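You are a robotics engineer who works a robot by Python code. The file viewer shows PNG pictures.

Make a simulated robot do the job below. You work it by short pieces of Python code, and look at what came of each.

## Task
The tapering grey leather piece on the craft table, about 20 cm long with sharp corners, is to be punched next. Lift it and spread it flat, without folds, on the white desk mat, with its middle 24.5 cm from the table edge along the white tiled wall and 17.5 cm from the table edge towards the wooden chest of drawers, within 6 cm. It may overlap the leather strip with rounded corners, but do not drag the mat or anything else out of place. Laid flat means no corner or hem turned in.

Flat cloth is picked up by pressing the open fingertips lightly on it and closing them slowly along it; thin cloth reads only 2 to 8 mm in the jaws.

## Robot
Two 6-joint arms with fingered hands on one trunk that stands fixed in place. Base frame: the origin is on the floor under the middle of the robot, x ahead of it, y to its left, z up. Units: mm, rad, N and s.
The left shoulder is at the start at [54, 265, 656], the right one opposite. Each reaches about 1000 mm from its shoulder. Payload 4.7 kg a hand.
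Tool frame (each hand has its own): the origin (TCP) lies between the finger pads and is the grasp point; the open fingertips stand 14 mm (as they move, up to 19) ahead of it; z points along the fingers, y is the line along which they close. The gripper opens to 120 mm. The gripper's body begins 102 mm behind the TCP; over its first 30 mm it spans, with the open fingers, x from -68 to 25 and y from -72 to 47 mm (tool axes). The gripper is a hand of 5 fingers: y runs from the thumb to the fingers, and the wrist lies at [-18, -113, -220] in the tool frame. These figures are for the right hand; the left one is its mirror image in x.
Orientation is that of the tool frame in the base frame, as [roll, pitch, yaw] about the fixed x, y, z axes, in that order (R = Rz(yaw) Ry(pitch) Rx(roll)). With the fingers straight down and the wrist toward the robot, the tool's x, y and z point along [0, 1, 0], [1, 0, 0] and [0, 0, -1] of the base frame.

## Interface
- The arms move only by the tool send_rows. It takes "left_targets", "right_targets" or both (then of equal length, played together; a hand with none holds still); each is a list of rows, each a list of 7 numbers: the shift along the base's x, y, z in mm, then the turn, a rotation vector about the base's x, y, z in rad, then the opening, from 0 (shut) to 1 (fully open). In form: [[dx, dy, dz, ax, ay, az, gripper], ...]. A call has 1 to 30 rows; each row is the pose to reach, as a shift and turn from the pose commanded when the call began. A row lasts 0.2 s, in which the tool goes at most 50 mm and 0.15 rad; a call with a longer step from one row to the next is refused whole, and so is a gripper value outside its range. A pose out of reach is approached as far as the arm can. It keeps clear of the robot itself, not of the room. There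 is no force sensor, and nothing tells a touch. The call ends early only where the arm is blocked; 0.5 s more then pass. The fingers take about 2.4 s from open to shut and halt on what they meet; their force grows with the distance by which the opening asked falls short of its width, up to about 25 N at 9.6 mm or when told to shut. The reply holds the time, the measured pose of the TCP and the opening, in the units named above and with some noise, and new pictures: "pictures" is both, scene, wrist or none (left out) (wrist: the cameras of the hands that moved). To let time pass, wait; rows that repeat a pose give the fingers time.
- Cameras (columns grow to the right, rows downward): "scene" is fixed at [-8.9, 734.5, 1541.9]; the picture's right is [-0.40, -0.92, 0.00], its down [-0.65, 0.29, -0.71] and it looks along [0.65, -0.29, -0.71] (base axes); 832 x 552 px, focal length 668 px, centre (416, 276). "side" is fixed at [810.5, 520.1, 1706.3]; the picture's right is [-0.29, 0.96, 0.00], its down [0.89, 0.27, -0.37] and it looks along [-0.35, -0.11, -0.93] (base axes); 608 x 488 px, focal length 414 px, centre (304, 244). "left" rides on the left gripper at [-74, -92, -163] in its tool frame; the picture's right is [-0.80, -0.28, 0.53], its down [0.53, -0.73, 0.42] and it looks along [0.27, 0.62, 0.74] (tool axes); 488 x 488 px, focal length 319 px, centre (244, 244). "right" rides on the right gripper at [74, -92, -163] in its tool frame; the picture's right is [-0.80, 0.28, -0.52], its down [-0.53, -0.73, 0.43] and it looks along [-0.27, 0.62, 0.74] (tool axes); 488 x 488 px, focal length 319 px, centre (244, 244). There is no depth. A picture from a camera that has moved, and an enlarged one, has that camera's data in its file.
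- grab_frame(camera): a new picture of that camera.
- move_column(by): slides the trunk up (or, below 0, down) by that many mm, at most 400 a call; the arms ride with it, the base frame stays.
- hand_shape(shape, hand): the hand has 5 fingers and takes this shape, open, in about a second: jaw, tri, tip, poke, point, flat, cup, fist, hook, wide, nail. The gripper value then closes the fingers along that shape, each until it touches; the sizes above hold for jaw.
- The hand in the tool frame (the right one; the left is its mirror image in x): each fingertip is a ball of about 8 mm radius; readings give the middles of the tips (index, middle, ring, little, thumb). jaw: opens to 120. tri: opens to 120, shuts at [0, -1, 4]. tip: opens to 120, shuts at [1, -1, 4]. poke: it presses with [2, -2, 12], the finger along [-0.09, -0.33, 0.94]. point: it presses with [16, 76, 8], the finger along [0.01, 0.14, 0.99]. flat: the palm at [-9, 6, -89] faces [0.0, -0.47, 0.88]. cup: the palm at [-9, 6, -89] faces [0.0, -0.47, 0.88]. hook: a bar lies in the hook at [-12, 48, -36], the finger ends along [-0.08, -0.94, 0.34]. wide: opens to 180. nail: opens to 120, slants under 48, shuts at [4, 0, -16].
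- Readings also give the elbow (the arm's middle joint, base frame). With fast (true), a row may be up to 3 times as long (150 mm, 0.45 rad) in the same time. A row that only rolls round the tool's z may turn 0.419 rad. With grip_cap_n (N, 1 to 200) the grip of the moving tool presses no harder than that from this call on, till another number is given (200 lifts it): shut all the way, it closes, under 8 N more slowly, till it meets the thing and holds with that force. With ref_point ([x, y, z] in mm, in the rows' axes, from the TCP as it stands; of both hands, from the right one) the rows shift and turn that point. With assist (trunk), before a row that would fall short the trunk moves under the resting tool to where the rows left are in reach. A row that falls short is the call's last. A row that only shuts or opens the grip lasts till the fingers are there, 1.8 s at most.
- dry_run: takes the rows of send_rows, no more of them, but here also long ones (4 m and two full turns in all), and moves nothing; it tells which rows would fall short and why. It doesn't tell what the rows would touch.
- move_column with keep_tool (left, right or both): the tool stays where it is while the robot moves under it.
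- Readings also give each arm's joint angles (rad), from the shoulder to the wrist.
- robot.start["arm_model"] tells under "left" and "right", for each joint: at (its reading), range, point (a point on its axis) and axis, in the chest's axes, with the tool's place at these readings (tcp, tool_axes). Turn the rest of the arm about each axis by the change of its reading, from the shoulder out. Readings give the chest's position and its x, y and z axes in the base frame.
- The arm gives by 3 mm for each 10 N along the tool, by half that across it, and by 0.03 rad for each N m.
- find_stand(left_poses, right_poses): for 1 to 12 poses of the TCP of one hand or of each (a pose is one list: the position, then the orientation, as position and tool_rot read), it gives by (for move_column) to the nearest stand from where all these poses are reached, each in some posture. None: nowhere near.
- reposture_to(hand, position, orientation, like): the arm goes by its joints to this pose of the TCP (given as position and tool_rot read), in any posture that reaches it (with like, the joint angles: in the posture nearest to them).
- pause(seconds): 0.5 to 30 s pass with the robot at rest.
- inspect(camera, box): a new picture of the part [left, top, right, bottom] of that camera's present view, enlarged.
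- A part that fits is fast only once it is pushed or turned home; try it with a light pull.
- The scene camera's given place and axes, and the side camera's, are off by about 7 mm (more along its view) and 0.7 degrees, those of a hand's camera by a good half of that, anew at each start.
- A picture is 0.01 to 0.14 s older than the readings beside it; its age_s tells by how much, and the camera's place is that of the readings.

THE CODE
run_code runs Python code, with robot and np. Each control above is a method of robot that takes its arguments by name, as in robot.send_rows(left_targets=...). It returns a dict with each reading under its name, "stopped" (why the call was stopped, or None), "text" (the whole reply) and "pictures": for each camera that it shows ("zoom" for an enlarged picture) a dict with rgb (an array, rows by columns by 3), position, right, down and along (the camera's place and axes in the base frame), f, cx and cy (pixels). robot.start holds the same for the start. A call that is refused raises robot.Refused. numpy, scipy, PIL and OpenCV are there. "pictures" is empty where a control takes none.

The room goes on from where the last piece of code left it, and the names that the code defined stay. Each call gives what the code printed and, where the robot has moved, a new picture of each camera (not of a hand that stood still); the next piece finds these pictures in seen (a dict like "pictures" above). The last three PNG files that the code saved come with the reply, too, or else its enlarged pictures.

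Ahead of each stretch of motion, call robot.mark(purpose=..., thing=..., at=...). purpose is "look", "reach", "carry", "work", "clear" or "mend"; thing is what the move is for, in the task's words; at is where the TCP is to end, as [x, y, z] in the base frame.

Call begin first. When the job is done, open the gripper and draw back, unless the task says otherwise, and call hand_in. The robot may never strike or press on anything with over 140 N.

Request:
begin()

```text
The code runs in /workdir/runs/start0.
time_s: 0.0
left_position: [256.9, 235.4, 533.7]
left_tool_rot: [1.182, 0.4, 0.705]
left_width: 119.7
left_shape: jaw
left_fingertips: [[-7.3, 68.2, 4.2], [13.6, 68.0, 4.7], [33.6, 68.9, 0.8], [50.6, 67.3, -21.7], [0.3, -69.3, 2.6]]
left_joint angles: [-0.775, 0.103, 0.0, 2.51, -0.176, 0.789, 1.25]
left_elbow: [-215.0, 278.7, 321.8]
right_position: [590.8, 12.4, 1064.1]
right_tool_rot: [-3.139, 0.001, 1.571]
right_width: 119.5
right_shape: jaw
right_fingertips: [[7.3, 68.1, 3.8], [-13.0, 68.4, 5.2], [-32.8, 69.0, 0.0], [-51.3, 67.1, -21.1], [-0.6, -68.6, 2.5]]
right_joint angles: [2.501, 0.22, 0.0, 0.215, 0.286, -2.011, 0.389]
right_elbow: [311.1, -112.9, 1023.5]
trunk travel left (down, up): [-127.0, 813.0]
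chest position: [0.8, 0.9, 649.5]
chest axes: [[1.0, 0.0004, -0.0016], [-0.0004, 1.0, -0.0011], [0.0016, 0.0011, 1.0]]
at 0 s; pictures: scene, right, left, side
```

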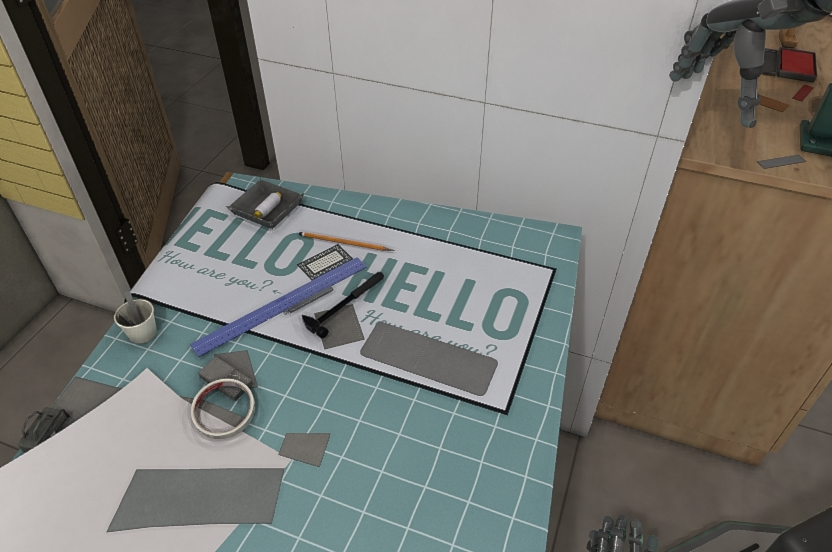

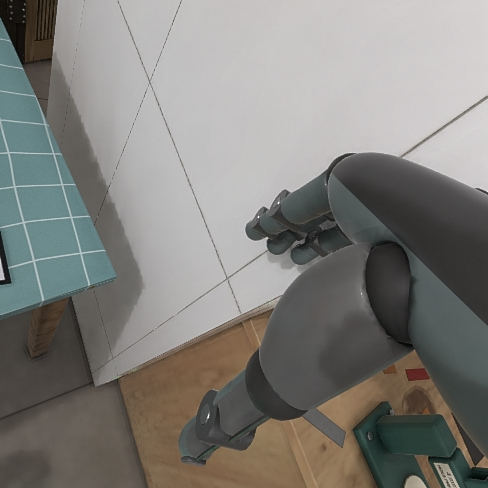

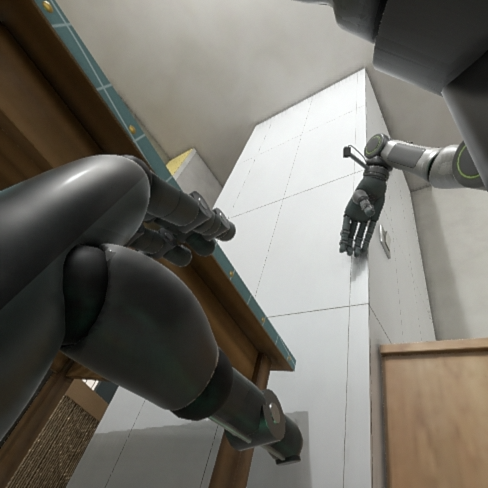

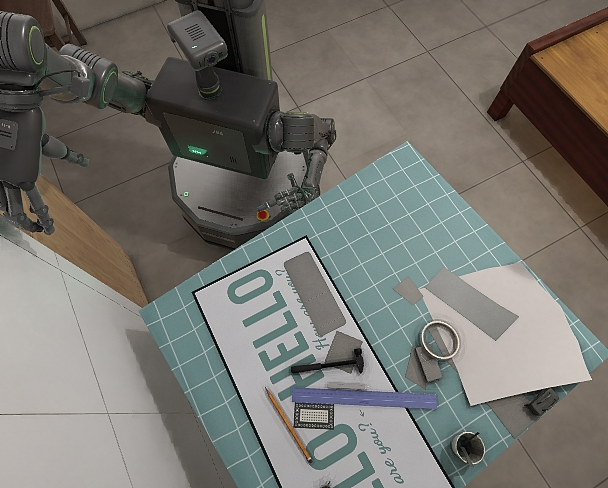

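```python
import json
from PIL import Image
s=robot.start
print(s.keys())
print(s['arm_model'])
for k,v in s['pictures'].items():
    print(k,{a:(b if a!='rgb' else b.shape) for a,b in v.items()})
    Image.fromarray(v['rgb']).save(f'start_{k}.png')
z1=robot.inspect(camera='scene',box=[60,400,360,552])
z2=robot.inspect(camera='side',box=[380,230,600,430])
z3=robot.inspect(camera='scene',box=[330,200,630,450])
for i,z in enumerate([z1,z2,z3]):
    Image.fromarray(z['pictures']['zoom']['rgb']).save(f'z{i}.png')
    print({a:(b if a!='rgb' else b.shape) for a,b in z['pictures']['zoom'].items()})
```

```text
dict_keys(['stopped', 'text', 'time_s', 'left_position', 'left_tool_rot', 'left_width', 'left_shape', 'left_fingertips', 'left_joint angles', 'left_elbow', 'right_position', 'right_tool_rot', 'right_width', 'right_shape', 'right_fingertips', 'right_joint angles', 'right_elbow', 'trunk travel left (down, up)', 'chest position', 'chest axes', 'pictures', 'arm_model'])
{'left': {'at': [-0.7758, 0.10297, 0.0, 2.51048, -0.17593, 0.78837, 1.24913], 'range': [[-1.15192, 2.96706], [-0.40143, 2.56563], [0.0, 0.0], [0.03491, 2.51327], [-2.86234, 2.86234], [-2.00713, 2.00713], [-3.00197, 3.00197]], 'point': [[69.0, 190.5, 0.6], [53.3, 264.2, 6.8], [-34.5, 266.9, -86.4], [-216.2, 279.8, -325.5], [-108.9, 296.6, -336.7], [107.4, 320.1, -293.8], [139.5, 310.6, -250.1]], 'axis': [[0.0005, -0.955, -0.2966], [0.715, 0.2077, -0.6676], [0.0, 0.0, 0.0], [0.1373, -0.978, -0.1572], [-0.9754, -0.1059, -0.1936], [0.1654, -0.9314, -0.3242], [-0.5841, 0.1723, -0.7932]], 'slides': [False, False, False, False, False, False, False], 'tcp': [254.6, 234.5, -112.9], 'tool_axes': [[0.7016, 0.5985, -0.3867], [0.0256, 0.5211, 0.8531], [0.7121, -0.6084, 0.3503]]}, 'right': {'at': [2.50071, 0.21974, 0.0, 0.2145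, 0.28641, -2.01079, 0.38903], 'range': [[-1.15192, 2.96706], [-0.40143, 2.56563], [0.0, 0.0], [0.03491, 2.51327], [-2.86234, 2.86234], [-2.00713, 2.00713], [-3.00197, 3.00197]], 'point': [[69.0, -192.0, 0.2], [82.3, -255.7, 38.6], [158.4, -215.8, 133.5], [310.3, -116.8, 373.4], [382.6, -84.5, 448.6], [473.5, -8.6, 636.0], [506.7, -8.6, 592.2]], 'axis': [[-0.0005, -0.9557, 0.2945], [0.8024, -0.1761, -0.5702], [0.0, 0.0, 0.0], [0.0474, -0.9337, 0.355], [0.4104, 0.3423, 0.8453], [0.3028, -0.9255, 0.2277], [0.6034, 0.0012, -0.7974]], 'slides': [False, False, False, False, False, False, False], 'tcp': [587.4, 9.5, 416.0], 'tool_axes': [[-0.0004, 1.0, 0.0012], [1.0, 0.0004, 0.002], [0.002, 0.0012, -1.0]]}}
scene {'position': array([  -8.9,  734.5, 1541.9]), 'right': array([-0.4034, -0.915 ,  0.    ]), 'down': array([-0.6471,  0.2853, -0.707 ]), 'along': array([ 0.6469, -0.2852, -0.7072]), 'f': 668.5, 'cx': 416.0, 'cy': 276.0, 'age_s': 0.041, 'rgb': (552, 832, 3)}
right {'position': array([ 500.5,   86.6, 1226.7]), 'right': array([ 0.2808, -0.8027,  0.526 ]), 'down': array([-0.7331, -0.5332, -0.4222]), 'along': array([ 0.6194, -0.2671, -0.7382]), 'f': 319.3, 'cx': 244.0, 'cy': 244.0, 'age_s': 0.017, 'rgb': (488, 488, 3)}
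left {'position': array([ 86.6, 242.4, 429.4]), 'right': array([-0.1952, -0.9456,  0.26  ]), 'down': array([ 0.6554, -0.323 , -0.6828]), 'along': array([0.7296, 0.037 , 0.6828]), 'f': 319.3, 'cx': 244.0, 'cy': 244.0, 'age_s': 0.015, 'rgb': (488, 488, 3)}
side {'position': array([ 810.5,  520.1, 1706.3]), 'right': array([-0.294 ,  0.9558,  0.    ]), 'down': array([ 0.8875,  0.273 , -0.3712]), 'along': array([-0.3548, -0.1091, -0.9286]), 'f': 414.4, 'cx': 304.0, 'cy': 244.0, 'age_s': 0.04, 'rgb': (488, 608, 3)}
{'position': array([  -8.9,  734.5, 1541.9]), 'right': array([-0.4034, -0.915 ,  0.    ]), 'down': array([-0.6471,  0.2853, -0.707 ]), 'along': array([ 0.6469, -0.2852, -0.7072]), 'f': 1854.0, 'cx': 987.3, 'cy': -213.4, 'age_s': 0.041, 'rgb': (552, 832, 3)}
{'position': array([ 810.5,  520.1, 1706.3]), 'right': array([-0.294 ,  0.9558,  0.    ]), 'down': array([ 0.8875,  0.273 , -0.3712]), 'along': array([-0.3548, -0.1091, -0.9286]), 'f': 1011.1, 'cx': -133.8, 'cy': 34.2, 'age_s': 0.04, 'rgb': (488, 608, 3)}
{'position': array([  -8.9,  734.5, 1541.9]), 'right': array([-0.4034, -0.915 ,  0.    ]), 'down': array([-0.6471,  0.2853, -0.707 ]), 'along': array([ 0.6469, -0.2852, -0.7072]), 'f': 1476.1, 'cx': 274.7, 'cy': 167.8, 'age_s': 0.041, 'rgb': (552, 832, 3)}
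at 0 s; pictures: z0.png, z1.png, z2.png
```

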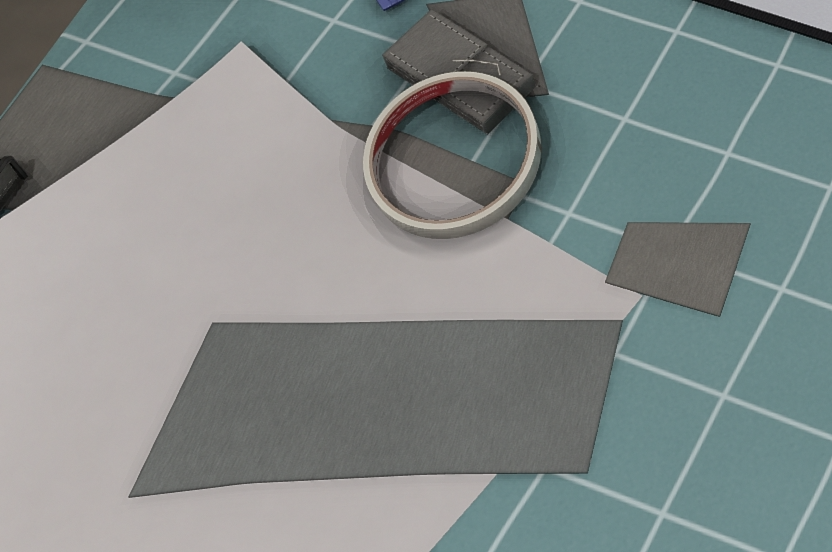

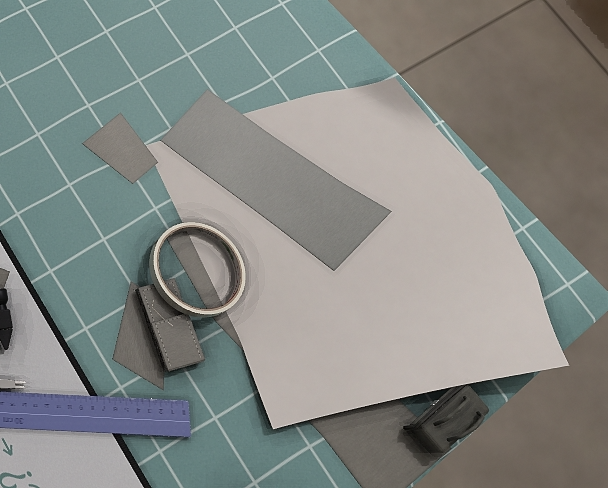

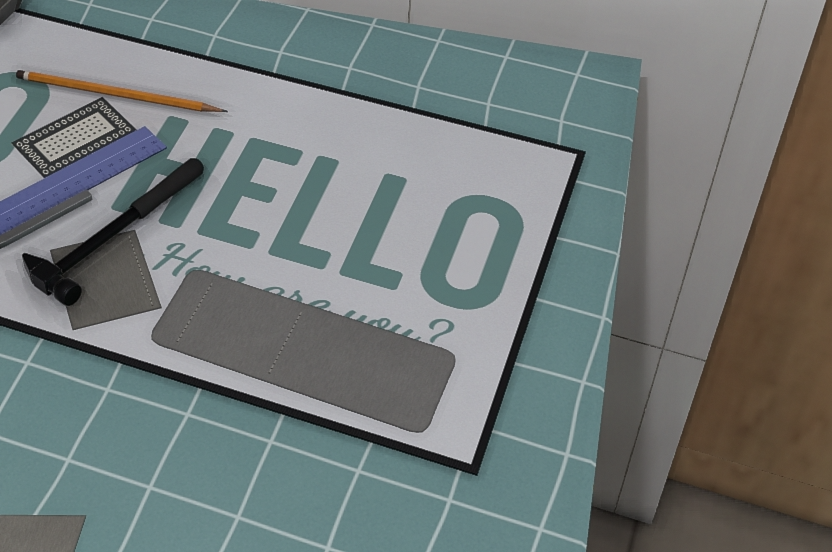

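```python
def ray(c,u,v):
    d=np.array(c['along'])+np.array(c['right'])*(u-c['cx'])/c['f']+np.array(c['down'])*(v-c['cy'])/c['f']
    return np.array(c['position'],float),d/np.linalg.norm(d)
def tri(*obs):
    A=np.zeros((3,3));b=np.zeros(3);rs=[]
    for c,u,v in obs:
        p,d=ray(c,u,v);M=np.eye(3)-np.outer(d,d);A+=M;b+=M@p;rs.append((p,M))
    x=np.linalg.solve(A,b)
    return x,[round(float(np.linalg.norm(M@(x-p))),1) for p,M in rs]
def onz(c,u,v,z):
    p,d=ray(c,u,v);return p+d*(z-p[2])/d[2]
def proj(c,x):
    r=np.array(x,float)-np.array(c['position']);zz=r@np.array(c['along'])
    return np.array([c['cx']+c['f']*(r@np.array(c['right']))/zz,c['cy']+c['f']*(r@np.array(c['down']))/zz])
np.set_printoptions(precision=1,suppress=True)
Z1=z1['pictures']['zoom'];Z2=z2['pictures']['zoom'];Z3=z3['pictures']['zoom']
S=s['pictures'];
pairs={'A':((212,323),(334,270)),'B':((129,497),(392,211)),'C':((588,472),(209,91)),'D':((622,320),(162,140)),
'sq1':((628,223),(135,183)),'sq2':((750,224),(82,144)),'sq3':((720,316),(122,113)),'sq4':((606,282),(158,162)),'sheet':((242,42),(272,429))}
for k,(a,b) in pairs.items():
    print(k,*tri((Z1,*a),(Z2,*b)))
print('tablecorner',tri((Z3,641,59),(S['side'],139,311),(S['right'],117,278)),tri((Z3,641,59),(S['side'],139,311)))
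print('mat1',tri((Z3,585,152),(S['side'],192,292)))
print('mat2',tri((Z3,477,474),(S['side'],307,235)))
z4=robot.inspect(camera='side',box=[120,200,380,410])
z5=robot.inspect(camera='side',box=[250,120,480,305])
for i,z in enumerate([z4,z5]):
    Image.fromarray(z['pictures']['zoom']['rgb']).save(f'z{i+4}.png')
```

```text
A [541.4 893.9 744.6] [2.0, 2.0]
B [469.3 938.9 745. ] [2.6, 2.6]
C [399.6 751.2 743.2] [2.5, 2.5]
D [464.4 716.2 745. ] [1.8, 1.8]
sq1 [514.4 699.2 744.7] [2.0, 2.0]
sq2 [490.7 643.2 742.3] [0.9, 0.9]
sq3 [448.3 673.2 743.9] [1.8, 1.8]
sq4 [487.3 717.3 744.2] [1.3, 1.3]
sheet [698.  856.2 753. ] [2.2, 2.2]
tablecorner (array([716. ,  83.8, 739.5]), [2.7, 2.4, 4.2]) (array([718. ,  83.7, 740.8]), [1.2, 1.2])
mat1 (array([639.6, 187.3, 744.6]), [0.4, 0.4])
mat2 (array([417.7, 407. , 745.5]), [0.3, 0.3])
at 0 s; pictures: z4.png, z5.png
```

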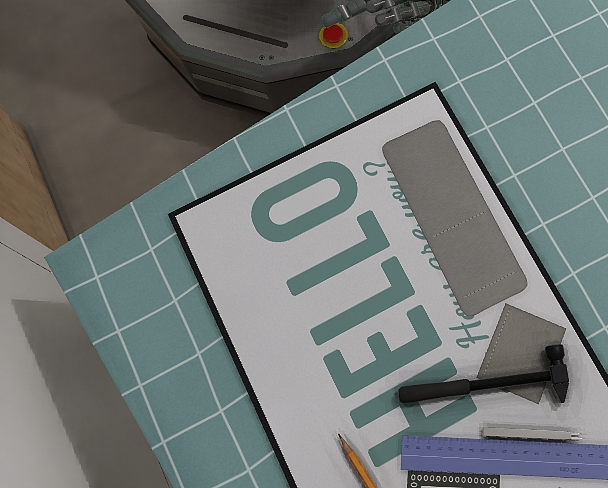

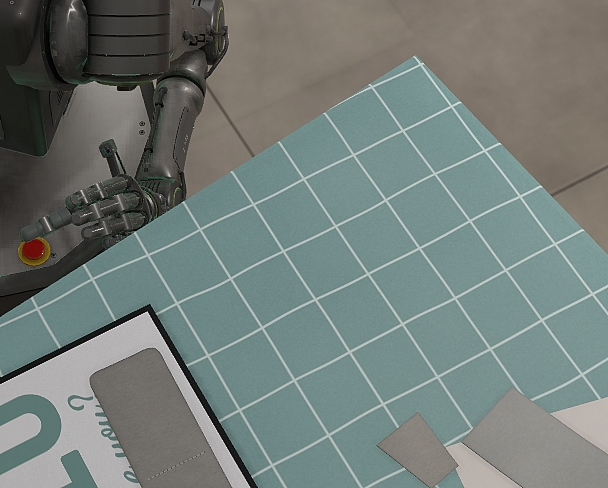

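```python
Z4=z4['pictures']['zoom'];Z5=z5['pictures']['zoom']
zt=742
c0=onz(Z4,45,258,zt); c1=onz(Z5,416,56,zt); c2=onz(Z4,170,487,zt); c3=onz(Z2,607,316,zt)
print(c0,c1,c2,c3)
d0=onz(Z3,641,59,zt); d1=onz(Z3,586,551,zt); d2=onz(S['scene'],232,173,zt)
print(d0,d1,d2)
for (o,a,b) in [(c0,c1,c2),(d0,d1,d2)]:
    e1=(a-o)/np.linalg.norm(a-o);e2=(b-o)/np.linalg.norm(b-o)
    print(np.degrees(np.arctan2(e1[1],e1[0])),np.degrees(np.arctan2(e2[1],e2[0])),o+245*e1+175*e2)
import cv2
def topview(c,z,x0=0,x1=1100,y0=0,y1=1200,sc=0.8):
    # image: up = +x, left = +y
    H=int((x1-x0)*sc);W=int((y1-y0)*sc)
    X=x1-(np.arange(H)[:,None]+.5)/sc+0*np.arange(W)[None,:];Y=y1-(np.arange(W)[None,:]+.5)/sc+0*X
    r=np.stack([X,Y,0*X+z],-1)-np.array(c['position']);zz=r@np.array(c['along'])
    U=c['cx']+c['f']*(r@np.array(c['right']))/zz;V=c['cy']+c['f']*(r@np.array(c['down']))/zz
    U[zz<=0]=-10
    im=cv2.remap(np.ascontiguousarray(c['rgb']),(U-.5).astype('f4'),(V-.5).astype('f4'),cv2.INTER_LINEAR)
    for x in range(int(np.ceil(x0/100))*100,x1,100):
        v=int((x1-x)*sc);cv2.line(im,(0,v),(W,v),(255,255,0),1);cv2.putText(im,str(x),(2,v-2),0,.4,(255,0,0),1)
    for y in range(int(np.ceil(y0/100))*100,y1,100):
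        u=int((y1-y)*sc);cv2.line(im,(u,0),(u,H),(255,255,0),1);cv2.putText(im,str(y),(u+2,12),0,.4,(255,0,0),1)
    return im
Image.fromarray(topview(S['scene'],744)).save('t1.png')
Image.fromarray(topview(S['side'],744)).save('t2.png')
```

```text
[719.   84.5 742. ] [ 63.2 591.4 742. ] [881.3 289.5 742. ] [ 508.8 1143.6  742. ]
[717.   83.3 742. ] [344.8 371.6 742. ] [1137.8  631.1  742. ]
142.3027615553763 51.61945145693407 [633.8 371.5 742. ]
142.24325802069862 52.472040907894076 [629.9 372.1 742. ]
at 0 s; pictures: t1.png, t2.png
```

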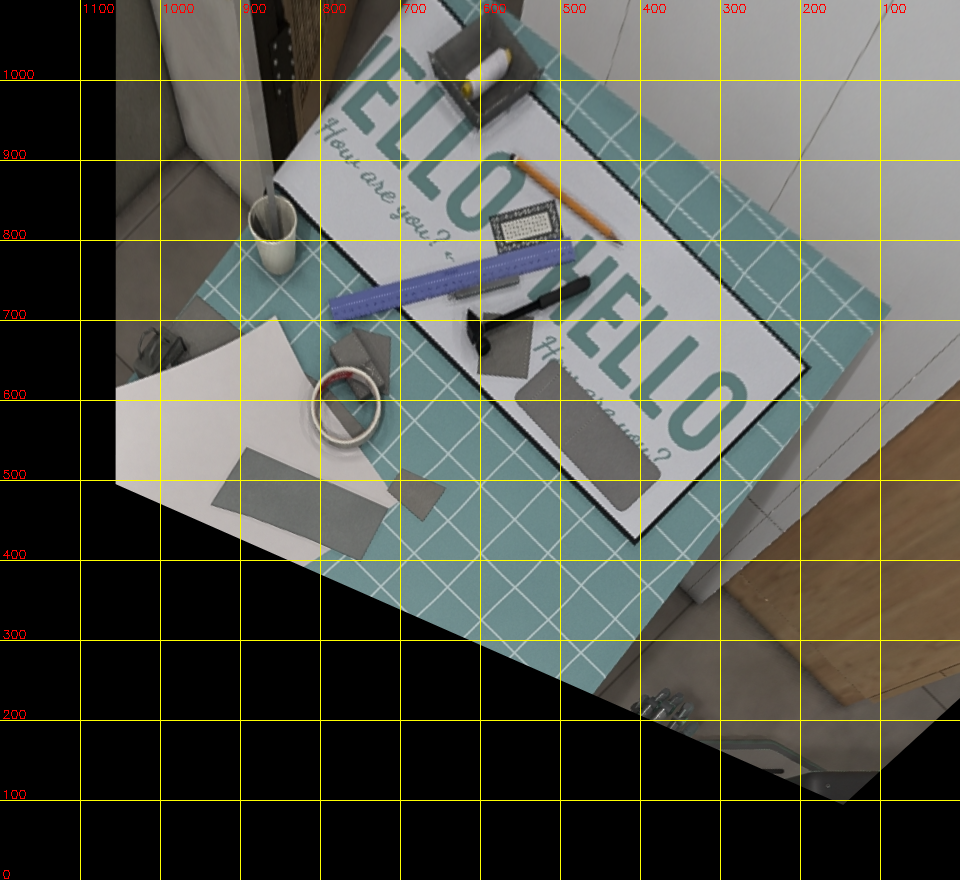

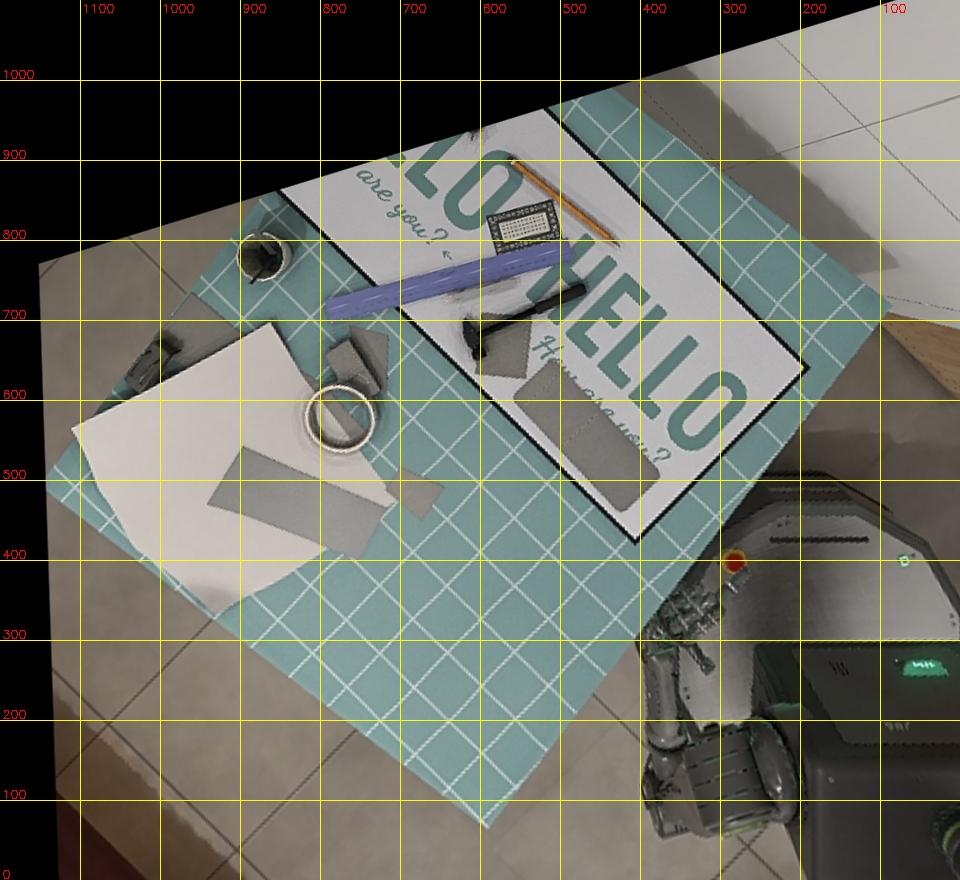

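```python
from scipy.spatial.transform import Rotation as Rot
from scipy.optimize import least_squares
am=s['arm_model']['left']
q0=np.array(am['at']);rng=np.array(am['range']);PT=np.array(am['point']);AX=np.array(am['axis'])
chest0=np.array(s['chest position'])
def fk(q,h=0):
    R=np.eye(3);t=np.zeros(3);pts=[]
    for i in range(7):
        pts.append(R@PT[i]+t)
        if i==2: continue
        Ri=Rot.from_rotvec(AX[i]/np.linalg.norm(AX[i])*(q[i]-q0[i])).as_matrix()
        t=R@(PT[i]-Ri@PT[i])+t;R=R@Ri
    off=chest0+[0,0,h]
    return R@np.array(am['tcp'])+t+off,R@np.array(am['tool_axes']).T,np.array(pts)+off
idx=[0,1,3,4,5,6]
def ik(p,R,h,qi):
    def f(x):
        q=np.zeros(7);q[idx]=x;pp,RR,_=fk(q,h)
        return np.r_[pp-p,300*Rot.from_matrix(RR@R.T).as_rotvec()]
    r=least_squares(f,np.clip(np.array(qi)[idx],rng[idx,0]+1e-4,rng[idx,1]-1e-4),bounds=(rng[idx,0],rng[idx,1]))
    q=np.zeros(7);q[idx]=r.x;return q,np.linalg.norm(r.fun)
def Rdown(deg):
    a=np.radians(deg);y=np.array([np.cos(a),np.sin(a),0]);z=np.array([0,0,-1.]);return np.c_[np.cross(y,z),y,z]
print(fk(q0)[0],s['left_position'])
rs=np.random.RandomState(0)
np.set_printoptions(precision=2,suppress=True,linewidth=160)
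for h in (300,400,550):
  for p,yaw in (([448,772,757],68),([590,305,757],55)):
    sols=[]
    for k in range(14):
        q,e=ik(np.array(p),Rdown(yaw),h,rs.uniform(rng[:,0],rng[:,1]))
        if e<1 and not any(np.abs(q-x).max()<.05 for x in sols): sols.append(q)
    for q in sols: print(h,p,q,'elbow',fk(q,h)[2][3].round(),'wrist',fk(q,h)[2][5].round())
# wall corner
print('wall foot',tri((S['scene'],586,436),(S['right'],94,386)),onz(S['scene'],586,436,0),onz(S['scene'],478,209,0))
za=robot.inspect(camera='scene',box=[200,420,340,540]);Image.fromarray(za['pictures']['zoom']['rgb']).save('za.png')
zb=robot.inspect(camera='side',box=[410,250,530,350]);Image.fromarray(zb['pictures']['zoom']['rgb']).save('zb.png')
zc=robot.inspect(camera='left',box=[280,40,488,380]);Image.fromarray(zc['pictures']['zoom']['rgb']).save('zc.png')
```

```text
[255.4 235.4 536.6] [256.9, 235.4, 533.7]
400 [448, 772, 757] [-0.22  1.56  0.    1.8  -2.28  1.28 -1.62] elbow [  69.  695. 1043.] wrist [389. 673. 977.]
400 [448, 772, 757] [-0.22  1.56  0.    1.8   0.86 -1.28  1.52] elbow [  69.  695. 1043.] wrist [389. 674. 977.]
400 [448, 772, 757] [-0.95  2.28  0.    1.76  0.99 -0.56  2.16] elbow [ 208.  617. 1244.] wrist [389. 674. 977.]
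550 [448, 772, 757] [-0.12  1.13  0.    1.65  0.5  -1.29  1.34] elbow [  64.  654. 1018.] wrist [389. 673. 977.]
550 [590, 305, 757] [ 0.32 -0.02  0.    1.93 -0.58 -1.83  0.79] elbow [234. 249. 803.] wrist [510. 222. 977.]
550 [590, 305, 757] [ 0.32 -0.02  0.    1.93  2.56  1.83 -2.35] elbow [234. 249. 803.] wrist [510. 222. 977.]
wall foot (array([665.77, -43.92,  24.16]), [0.3, 0.3]) [676.25 -56.5    0.  ] [1625.08 -231.47    0.  ]
at 0 s; pictures: za.png, zb.png, zc.png
```

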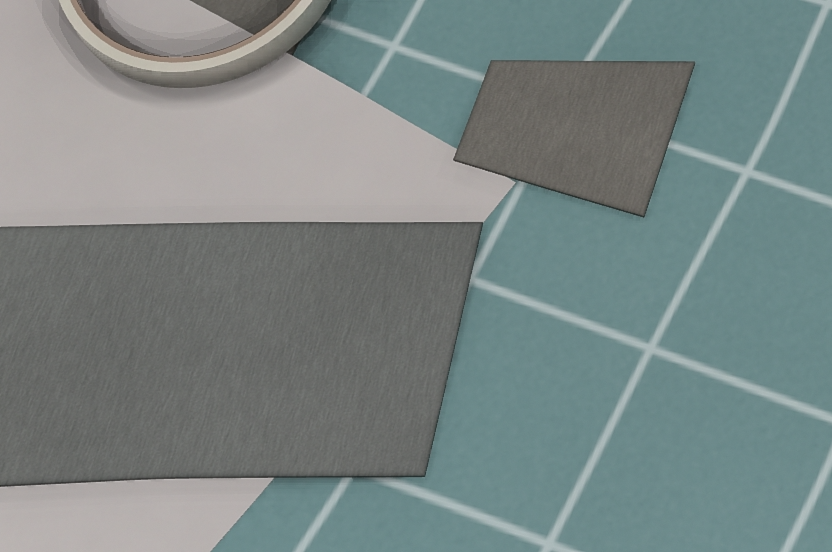

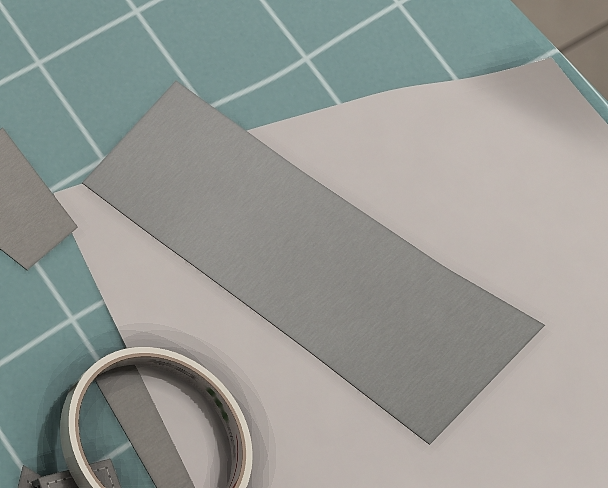

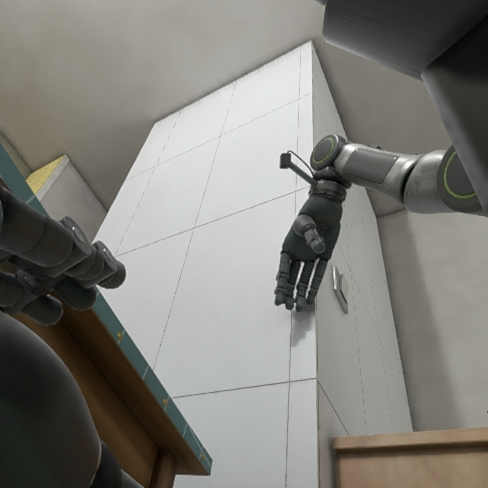

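```python
zd=robot.inspect(camera='scene',box=[600,0,832,170])['pictures']['zoom'];Image.fromarray(zd['rgb']).save('zd.png')
ze=robot.inspect(camera='right',box=[180,150,380,350])['pictures']['zoom'];Image.fromarray(ze['rgb']).save('ze.png')
n=np.array([.791,-.612,0])
for nm,o in {'x1':[(S['scene'],485,103),(S['right'],150,82)],'x2':[(S['scene'],657,137),(S['right'],227,279)],'x3':[(S['scene'],592,358),(S['right'],113,358)]}.items():
    x,e=tri(*o);print(nm,x,e,(x-[718,84,0])@n)
Rr=Rot.from_euler('xyz',s['right_tool_rot']).as_matrix()
for t in s['right_fingertips']:
    x=np.array(s['right_position'])+Rr@np.array(t);print(x,(x-[718,84,0])@n)
def eul(R): return Rot.from_matrix(R).as_euler('xyz').tolist()
print(robot.find_stand(left_poses=[[448,772,757]+eul(Rdown(68)),[448,772,980]+eul(Rdown(68)),[670,460,980]+eul(Rdown(60)),[590,305,757]+eul(Rdown(55))])['text'])
```

```text
x1 [911.05 194.99 918.87] [0.9, 0.9] 84.7732201532207
x2 [703.55 -22.14 913.4 ] [0.9, 0.9] 53.52980004196626
x3 [698.23 -18.06 325.18] [0.2, 0.2] 46.82066041687522
[ 658.89   19.71 1060.12] -7.4117018784056645
[ 659.19   -0.59 1058.74] 5.250410745236521
[ 659.81  -20.39 1063.95] 17.853198064918598
[ 657.96  -38.87 1085.08] 27.705859742554775
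[ 522.19   11.78 1061.78] -110.68627384365334
by: 700.0
at 0 s; pictures: scene, side, zd.png, ze.png
```

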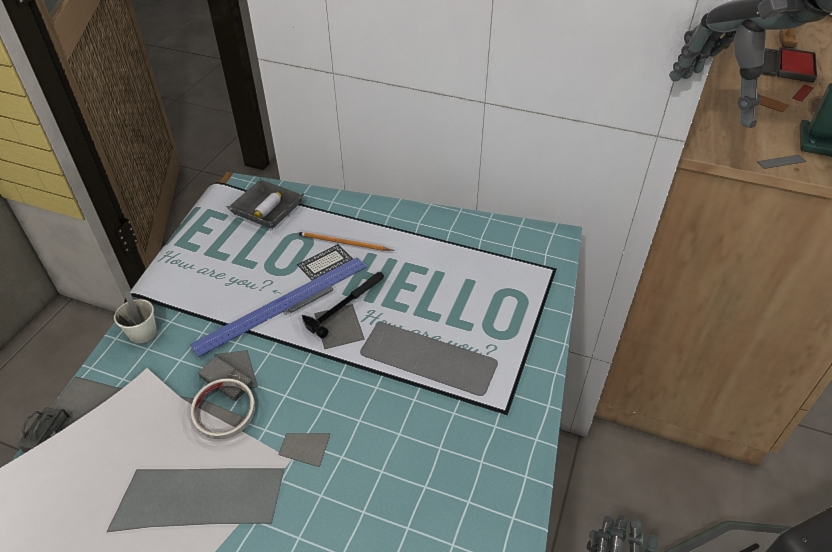

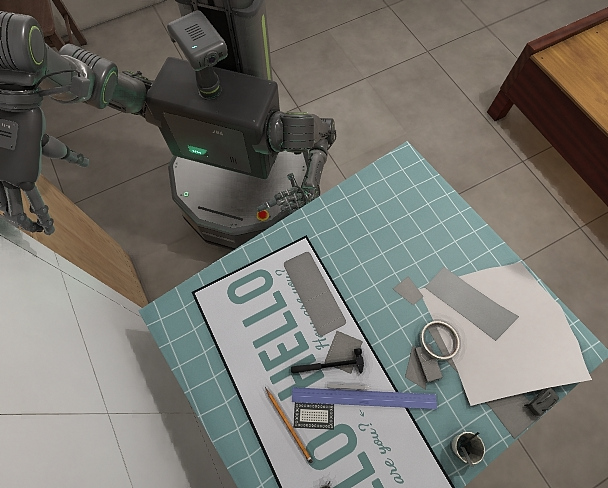

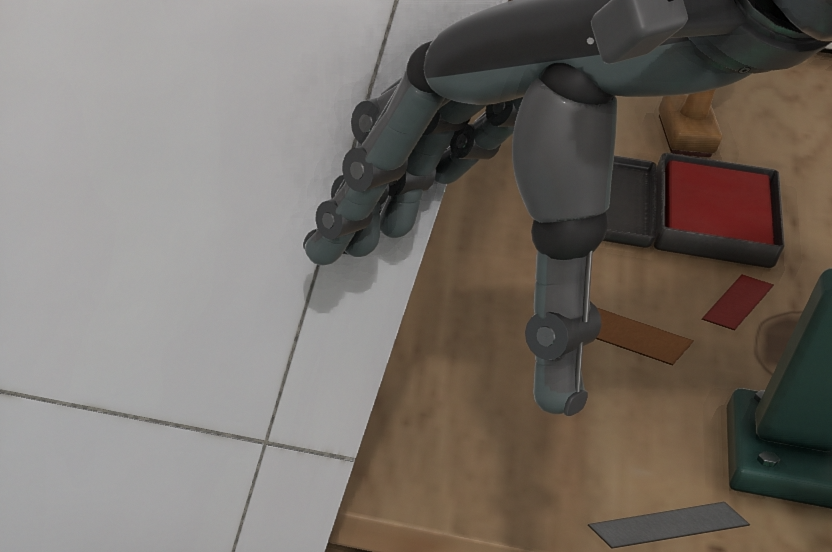

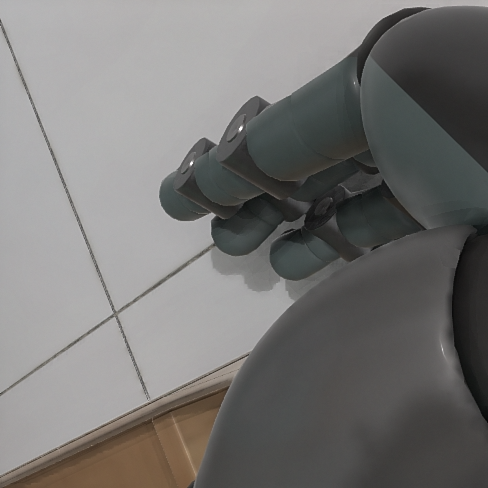

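```python
p,d=ray(S['left'],364,68);t=np.linalg.norm([676-p[0],-56-p[1]])/np.linalg.norm(d[:2]);print('ceiling',p+t*d)
keys=[([440,752,850],68),([448,772,757],68),([470,820,930],68),([520,720,970],66),([640,480,960],58),([660,420,900],55),([590,305,757],55),([560,280,880],55)]
for h in (560,620,680):
    q=np.array([-0.12,1.13,0,1.65,.5,-1.29,1.34]);print('h',h)
    for p,yaw in keys:
        q,e=ik(np.array(p),Rdown(yaw),h,q);print('  ',p,q,round(e,1),fk(q,h)[2][3].round())
h=650
qg,e=ik(np.array([440,752,850]),Rdown(68),h,np.array([-0.12,1.13,0,1.65,.5,-1.29,1.34]))
for a in np.linspace(0,1,9):
    pp,RR,pts=fk(q0+(qg-q0)*a,h);print(pp.round(),pts[3].round(),pts[5].round())
```

```text
ceiling [ 683.16  -41.42 2769.04]
h 560
   [440, 752, 850] [-0.19  1.35  0.    1.82  0.67 -1.36  1.49] 0.0 [  58.  685. 1117.]
   [448, 772, 757] [-0.12  1.11  0.    1.63  0.48 -1.28  1.32] 0.0 [  65.  650. 1020.]
   [470, 820, 930] [-0.09  1.5   0.    1.61  0.88 -1.28  1.32] 0.0 [  86.  694. 1180.]
   [520, 720, 970] [ 0.17  1.36  0.    1.8   0.76 -1.65  1.34] 0.0 [ 141.  682. 1129.]
   [640, 480, 960] [ 0.56  0.67  0.    1.88  0.15 -2.01  1.01] 38.1 [320. 507. 953.]
   [660, 420, 900] [ 0.57  0.41  0.    1.84 -0.15 -2.01  0.88] 13.2 [337. 411. 902.]
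   [590, 305, 757] [ 0.3  -0.03  0.    1.91 -0.58 -1.8   0.8 ] 0.0 [229. 248. 811.]
   [560, 280, 880] [ 0.41 -0.15  0.    2.16 -0.82 -2.01  0.54] 20.0 [262. 191. 832.]
h 620
   [440, 752, 850] [-0.16  1.19  0.    1.75  0.53 -1.35  1.41] 0.0 [  56.  663. 1109.]
   [448, 772, 757] [-0.09  0.98  0.    1.52  0.37 -1.21  1.27] 0.0 [  70.  623. 1033.]
   [470, 820, 930] [-0.07  1.35  0.    1.57  0.74 -1.28  1.28] 0.0 [  86.  685. 1177.]
   [520, 720, 970] [ 0.13  1.24  0.    1.78  0.64 -1.61  1.31] 0.0 [ 137.  669. 1139.]
   [640, 480, 960] [ 0.51  0.57  0.    1.85  0.01 -2.01  0.98] 9.5 [312. 475. 979.]
   [660, 420, 900] [ 0.5   0.36  0.    1.79 -0.19 -1.92  0.9 ] 0.0 [314. 396. 938.]
   [590, 305, 757] [ 0.24 -0.04  0.    1.79 -0.58 -1.64  0.88] 0.0 [204. 244. 863.]
   [560, 280, 880] [ 0.34 -0.11  0.    2.09 -0.71 -1.96  0.65] 0.0 [239. 210. 879.]
h 680
   [440, 752, 850] [-0.14  1.04  0.    1.66  0.41 -1.29  1.34] 0.0 [  57.  636. 1114.]
   [448, 772, 757] [-0.06  0.87  0.    1.37  0.28 -1.1   1.22] 0.0 [  81.  595. 1055.]
   [470, 820, 930] [-0.05  1.22  0.    1.51  0.62 -1.25  1.24] 0.0 [  89.  668. 1182.]
   [520, 720, 970] [ 0.1   1.12  0.    1.73  0.52 -1.56  1.28] 0.0 [ 133.  651. 1150.]
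   [640, 480, 960] [ 0.45  0.5   0.    1.8  -0.06 -1.91  0.98] 0.0 [ 291.  455. 1011.]
   [660, 420, 900] [ 0.43  0.31  0.    1.71 -0.23 -1.78  0.92] 0.0 [289. 382. 977.]
   [590, 305, 757] [ 0.21 -0.05  0.    1.65 -0.58 -1.49  0.96] 0.0 [189. 242. 919.]
   [560, 280, 880] [ 0.25 -0.13  0.    1.99 -0.68 -1.79  0.74] 0.0 [202. 206. 927.]
[ 255.  235. 1187.] [-215.  281.  974.] [ 108.  321. 1006.]
[ 326.  267. 1116.] [-193.  340.  964.] [134. 350. 982.]
[ 387.  302. 1036.] [-163.  397.  961.] [164. 385. 965.]
[434. 348. 956.] [-129.  451.  966.] [197. 423. 955.]
[465. 410. 884.] [-92. 502. 979.] [233. 466. 954.]
[479. 487. 832.] [ -53.  548. 1000.] [271. 511. 964.]
[479. 576. 806.] [ -14.  588. 1029.] [309. 559. 986.]
[466. 668. 812.] [  23.  623. 1066.] [ 347.  607. 1022.]
[440. 752. 850.] [  56.  650. 1110.] [ 381.  653. 1070.]
at 0 s; pictures: none, as the robot has not moved
```

```python
h=680
tips=np.array(s['left_fingertips'])
for tgt in ([425,715,930],[430,730,900]):
    qg,e=ik(np.array(tgt),Rdown(68),h,np.array([-0.12,1.13,0,1.65,.5,-1.29,1.34]));print(tgt,qg,e)
    for a in np.linspace(0,1,11):
        pp,RR,pts=fk(q0+(qg-q0)*a,h);print('  ',pp.round(),'lowest tip',((pp+tips@RR.T)[:,2].min()-8).round(),'cam',(pp+RR@[-74,-92,-163]).round())
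robot.mark(purpose='reach',thing='tapering grey leather piece',at=[425,715,930])
r=robot.move_column(by=400);print(r['text'])
```

```text
[425, 715, 930] [-0.21  1.23  0.    1.91  0.55 -1.43  1.52] 2.2728546501484223e-13
   [ 255.  235. 1217.] lowest tip 1150.0 cam [  85.  242. 1110.]
   [ 309.  260. 1168.] lowest tip 1105.0 cam [ 119.  270. 1104.]
   [ 357.  284. 1113.] lowest tip 1056.0 cam [ 157.  297. 1096.]
   [ 398.  312. 1055.] lowest tip 1005.0 cam [ 199.  325. 1085.]
   [429. 348. 997.] lowest tip 957.0 cam [ 243.  354. 1074.]
   [451. 394. 946.] lowest tip 915.0 cam [ 287.  386. 1063.]
   [463. 449. 906.] lowest tip 883.0 cam [ 330.  422. 1055.]
   [465. 513. 882.] lowest tip 860.0 cam [ 370.  462. 1051.]
   [459. 582. 877.] lowest tip 856.0 cam [ 405.  506. 1055.]
   [446. 651. 893.] lowest tip 877.0 cam [ 436.  553. 1068.]
   [425. 715. 930.] lowest tip 917.0 cam [ 459.  602. 1093.]
[430, 730, 900] [-0.18  1.16  0.    1.82  0.49 -1.39  1.44] 3.57534870679068e-13
   [ 255.  235. 1217.] lowest tip 1150.0 cam [  85.  242. 1110.]
   [ 311.  260. 1165.] lowest tip 1102.0 cam [ 120.  269. 1100.]
   [ 360.  285. 1106.] lowest tip 1048.0 cam [ 160.  295. 1088.]
   [ 402.  315. 1045.] lowest tip 994.0 cam [ 203.  323. 1075.]
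   [434. 353. 984.] lowest tip 942.0 cam [ 248.  353. 1060.]
   [456. 401. 930.] lowest tip 897.0 cam [ 292.  386. 1046.]
   [469. 458. 888.] lowest tip 863.0 cam [ 335.  424. 1034.]
   [471. 524. 861.] lowest tip 842.0 cam [ 375.  466. 1028.]
   [465. 595. 853.] lowest tip 835.0 cam [ 410.  513. 1029.]
   [451. 665. 867.] lowest tip 851.0 cam [ 441.  564. 1040.]
   [430. 730. 900.] lowest tip 887.0 cam [ 464.  617. 1063.]
time_s: 5.5
left_position: [257.0, 235.0, 934.7]
left_tool_rot: [1.184, 0.401, 0.709]
left_width: 119.7
left_shape: jaw
left_fingertips: [[-7.3, 68.2, 4.2], [13.6, 68.0, 4.7], [33.6, 68.9, 0.8], [50.6, 67.3, -21.7], [0.3, -69.3, 2.6]]
left_joint angles: [-0.777, 0.099, 0.0, 2.508, -0.18, 0.792, 1.253]
left_elbow: [-216.6, 278.3, 724.0]
right_position: [590.4, 13.1, 1464.0]
right_tool_rot: [-3.139, 0.001, 1.571]
right_width: 119.5
right_shape: jaw
right_fingertips: [[7.3, 68.1, 3.8], [-13.0, 68.4, 5.2], [-32.8, 69.0, 0.0], [-51.3, 67.1, -21.1], [-0.6, -68.6, 2.5]]
right_joint angles: [2.499, 0.218, 0.0, 0.216, 0.286, -2.012, 0.389]
right_elbow: [312.6, -117.2, 1424.6]
trunk travel left (down, up): [-527.0, 413.0]
chest position: [1.8, 3.0, 1051.2]
chest axes: [[1.0, 0.0, -0.0018], [0.0, 1.0, -0.001], [0.0018, 0.001, 1.0]]
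at 5 s; pictures: scene, right, left, side
```

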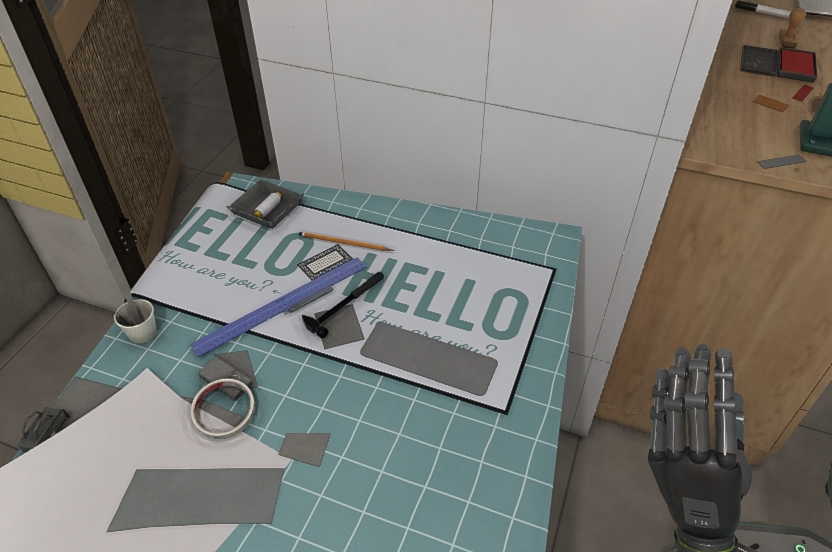

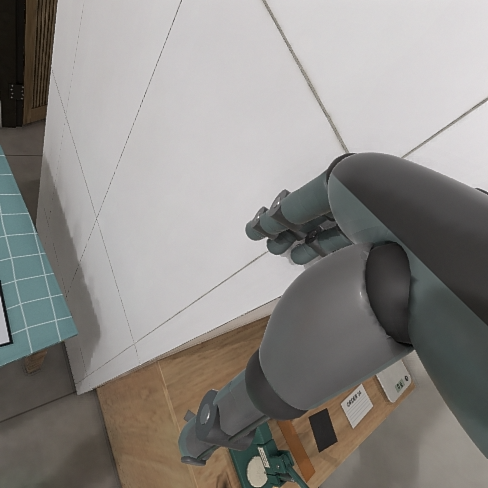

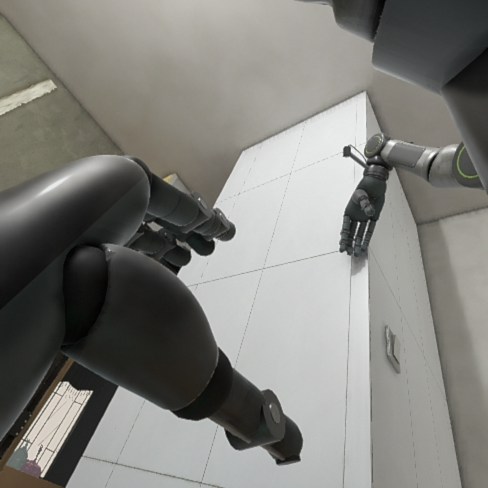

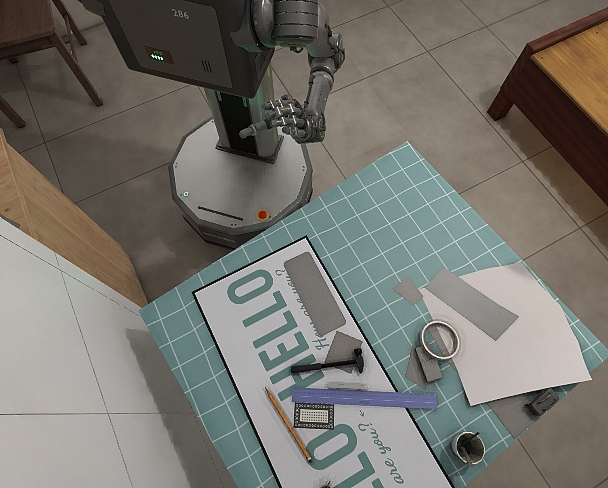

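```python
tgt=[438,745,900]
qg,e=ik(np.array(tgt),Rdown(68),680,np.array([-0.12,1.13,0,1.65,.5,-1.29,1.34]))
robot.mark(purpose='reach',thing='tapering grey leather piece',at=tgt)
r=robot.move_column(by=280);print(r['stopped'],r['left_position'],r['right_position'])
if not r['stopped']:
    r=robot.reposture_to(hand='left',position=tgt,orientation=eul(Rdown(68)),like=qg.tolist());print(r['text'])
```

```text
None [257.6, 236.3, 1214.7] [592.8, 12.3, 1743.0]
time_s: 15.1
left_position: [437.9, 745.4, 899.5]
left_tool_rot: [-3.138, 0.001, 2.758]
left_width: 119.7
left_shape: jaw
left_fingertips: [[-7.3, 68.2, 4.2], [13.6, 68.0, 4.7], [33.6, 68.9, 0.8], [50.6, 67.3, -21.7], [0.3, -69.3, 2.6]]
left_joint angles: [-0.169, 1.168, 0.0, 1.778, 0.508, -1.361, 1.424]
left_elbow: [51.6, 661.4, 1164.4]
right_position: [593.3, 11.7, 1746.6]
right_tool_rot: [-3.139, 0.001, 1.571]
right_width: 119.5
right_shape: jaw
right_fingertips: [[7.3, 68.1, 3.8], [-13.0, 68.4, 5.2], [-32.8, 69.0, 0.0], [-51.3, 67.1, -21.1], [-0.6, -68.6, 2.5]]
right_joint angles: [2.503, 0.223, 0.0, 0.215, 0.286, -2.014, 0.386]
right_elbow: [311.0, -116.6, 1705.2]
trunk travel left (down, up): [-807.0, 133.0]
chest position: [5.8, 4.0, 1330.3]
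chest axes: [[1.0, 0.0, -0.0029], [0.0, 1.0, -0.003], [0.0029, 0.003, 1.0]]
at 15 s; pictures: scene, right, left, side
```

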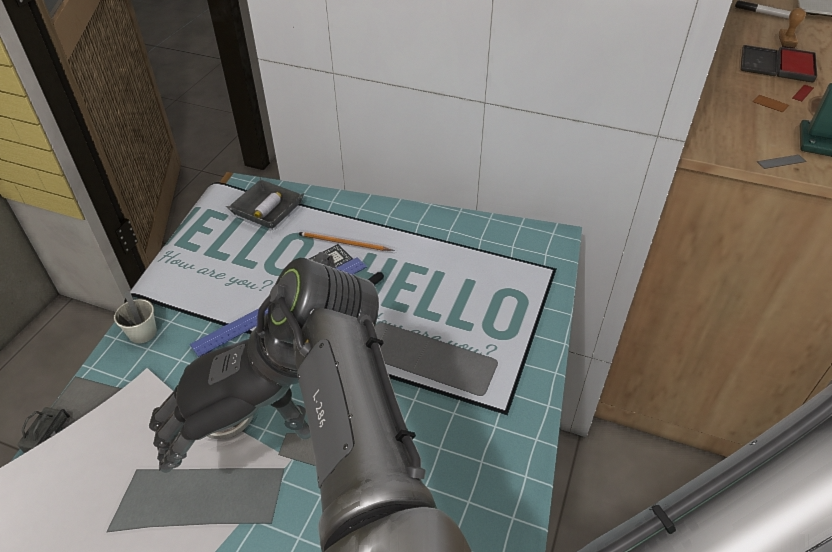

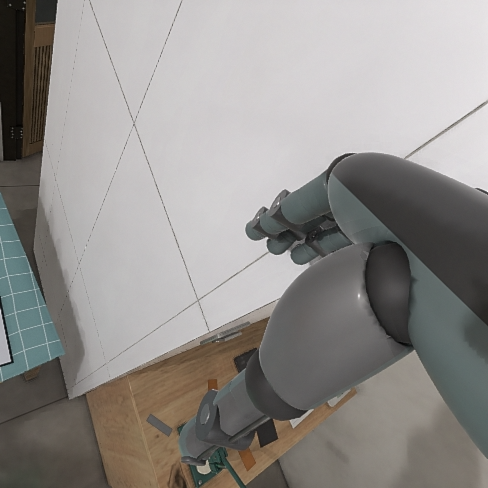

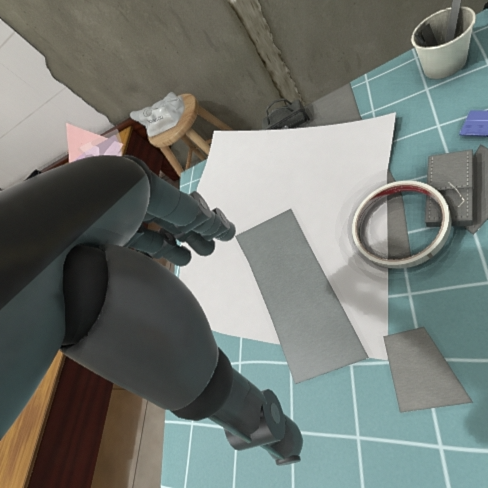

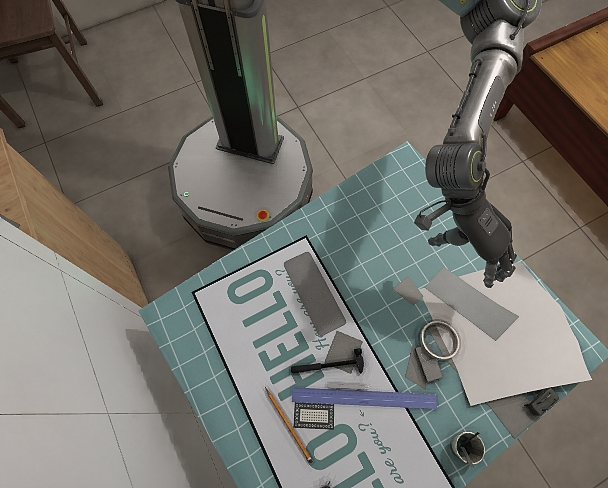

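```python
L1=seen['left'];r_h1=r
za=robot.inspect(camera='left',box=[220,190,480,450])['pictures']['zoom'];Image.fromarray(za['rgb']).save('za.png')
zb=robot.inspect(camera='side',box=[400,210,530,315])['pictures']['zoom'];Image.fromarray(zb['rgb']).save('zb.png')
zc=robot.inspect(camera='scene',box=[130,370,330,503])['pictures']['zoom'];Image.fromarray(zc['rgb']).save('zc.png')
La,Sb,Sc=za,zb,zc
RR=Rot.from_euler('xyz',r['left_tool_rot']).as_matrix()
for t in r['left_fingertips']:
    x=np.array(r['left_position'])+RR@np.array(t);print(x,proj(L1,x),proj(zb,x),proj(zc,x))
```

```text
[470.19 805.9  895.06] [230.19 231.31] [408.51 334.25] [227.51 232.65]
[450.74 813.53 894.54] [209.15 246.53] [431.44 298.9 ] [211.91 302.21]
[432.53 821.86 898.42] [186.03 257.21] [459.57 263.91] [187.77 362.82]
[416.17 826.83 920.91] [148.96 258.91] [498.47 216.33] [155.5  377.63]
[411.68 681.24 897.15] [287.61 437.71] [152.6  136.88] [736.55 238.87]
at 15 s; pictures: za.png, zb.png, zc.png
```

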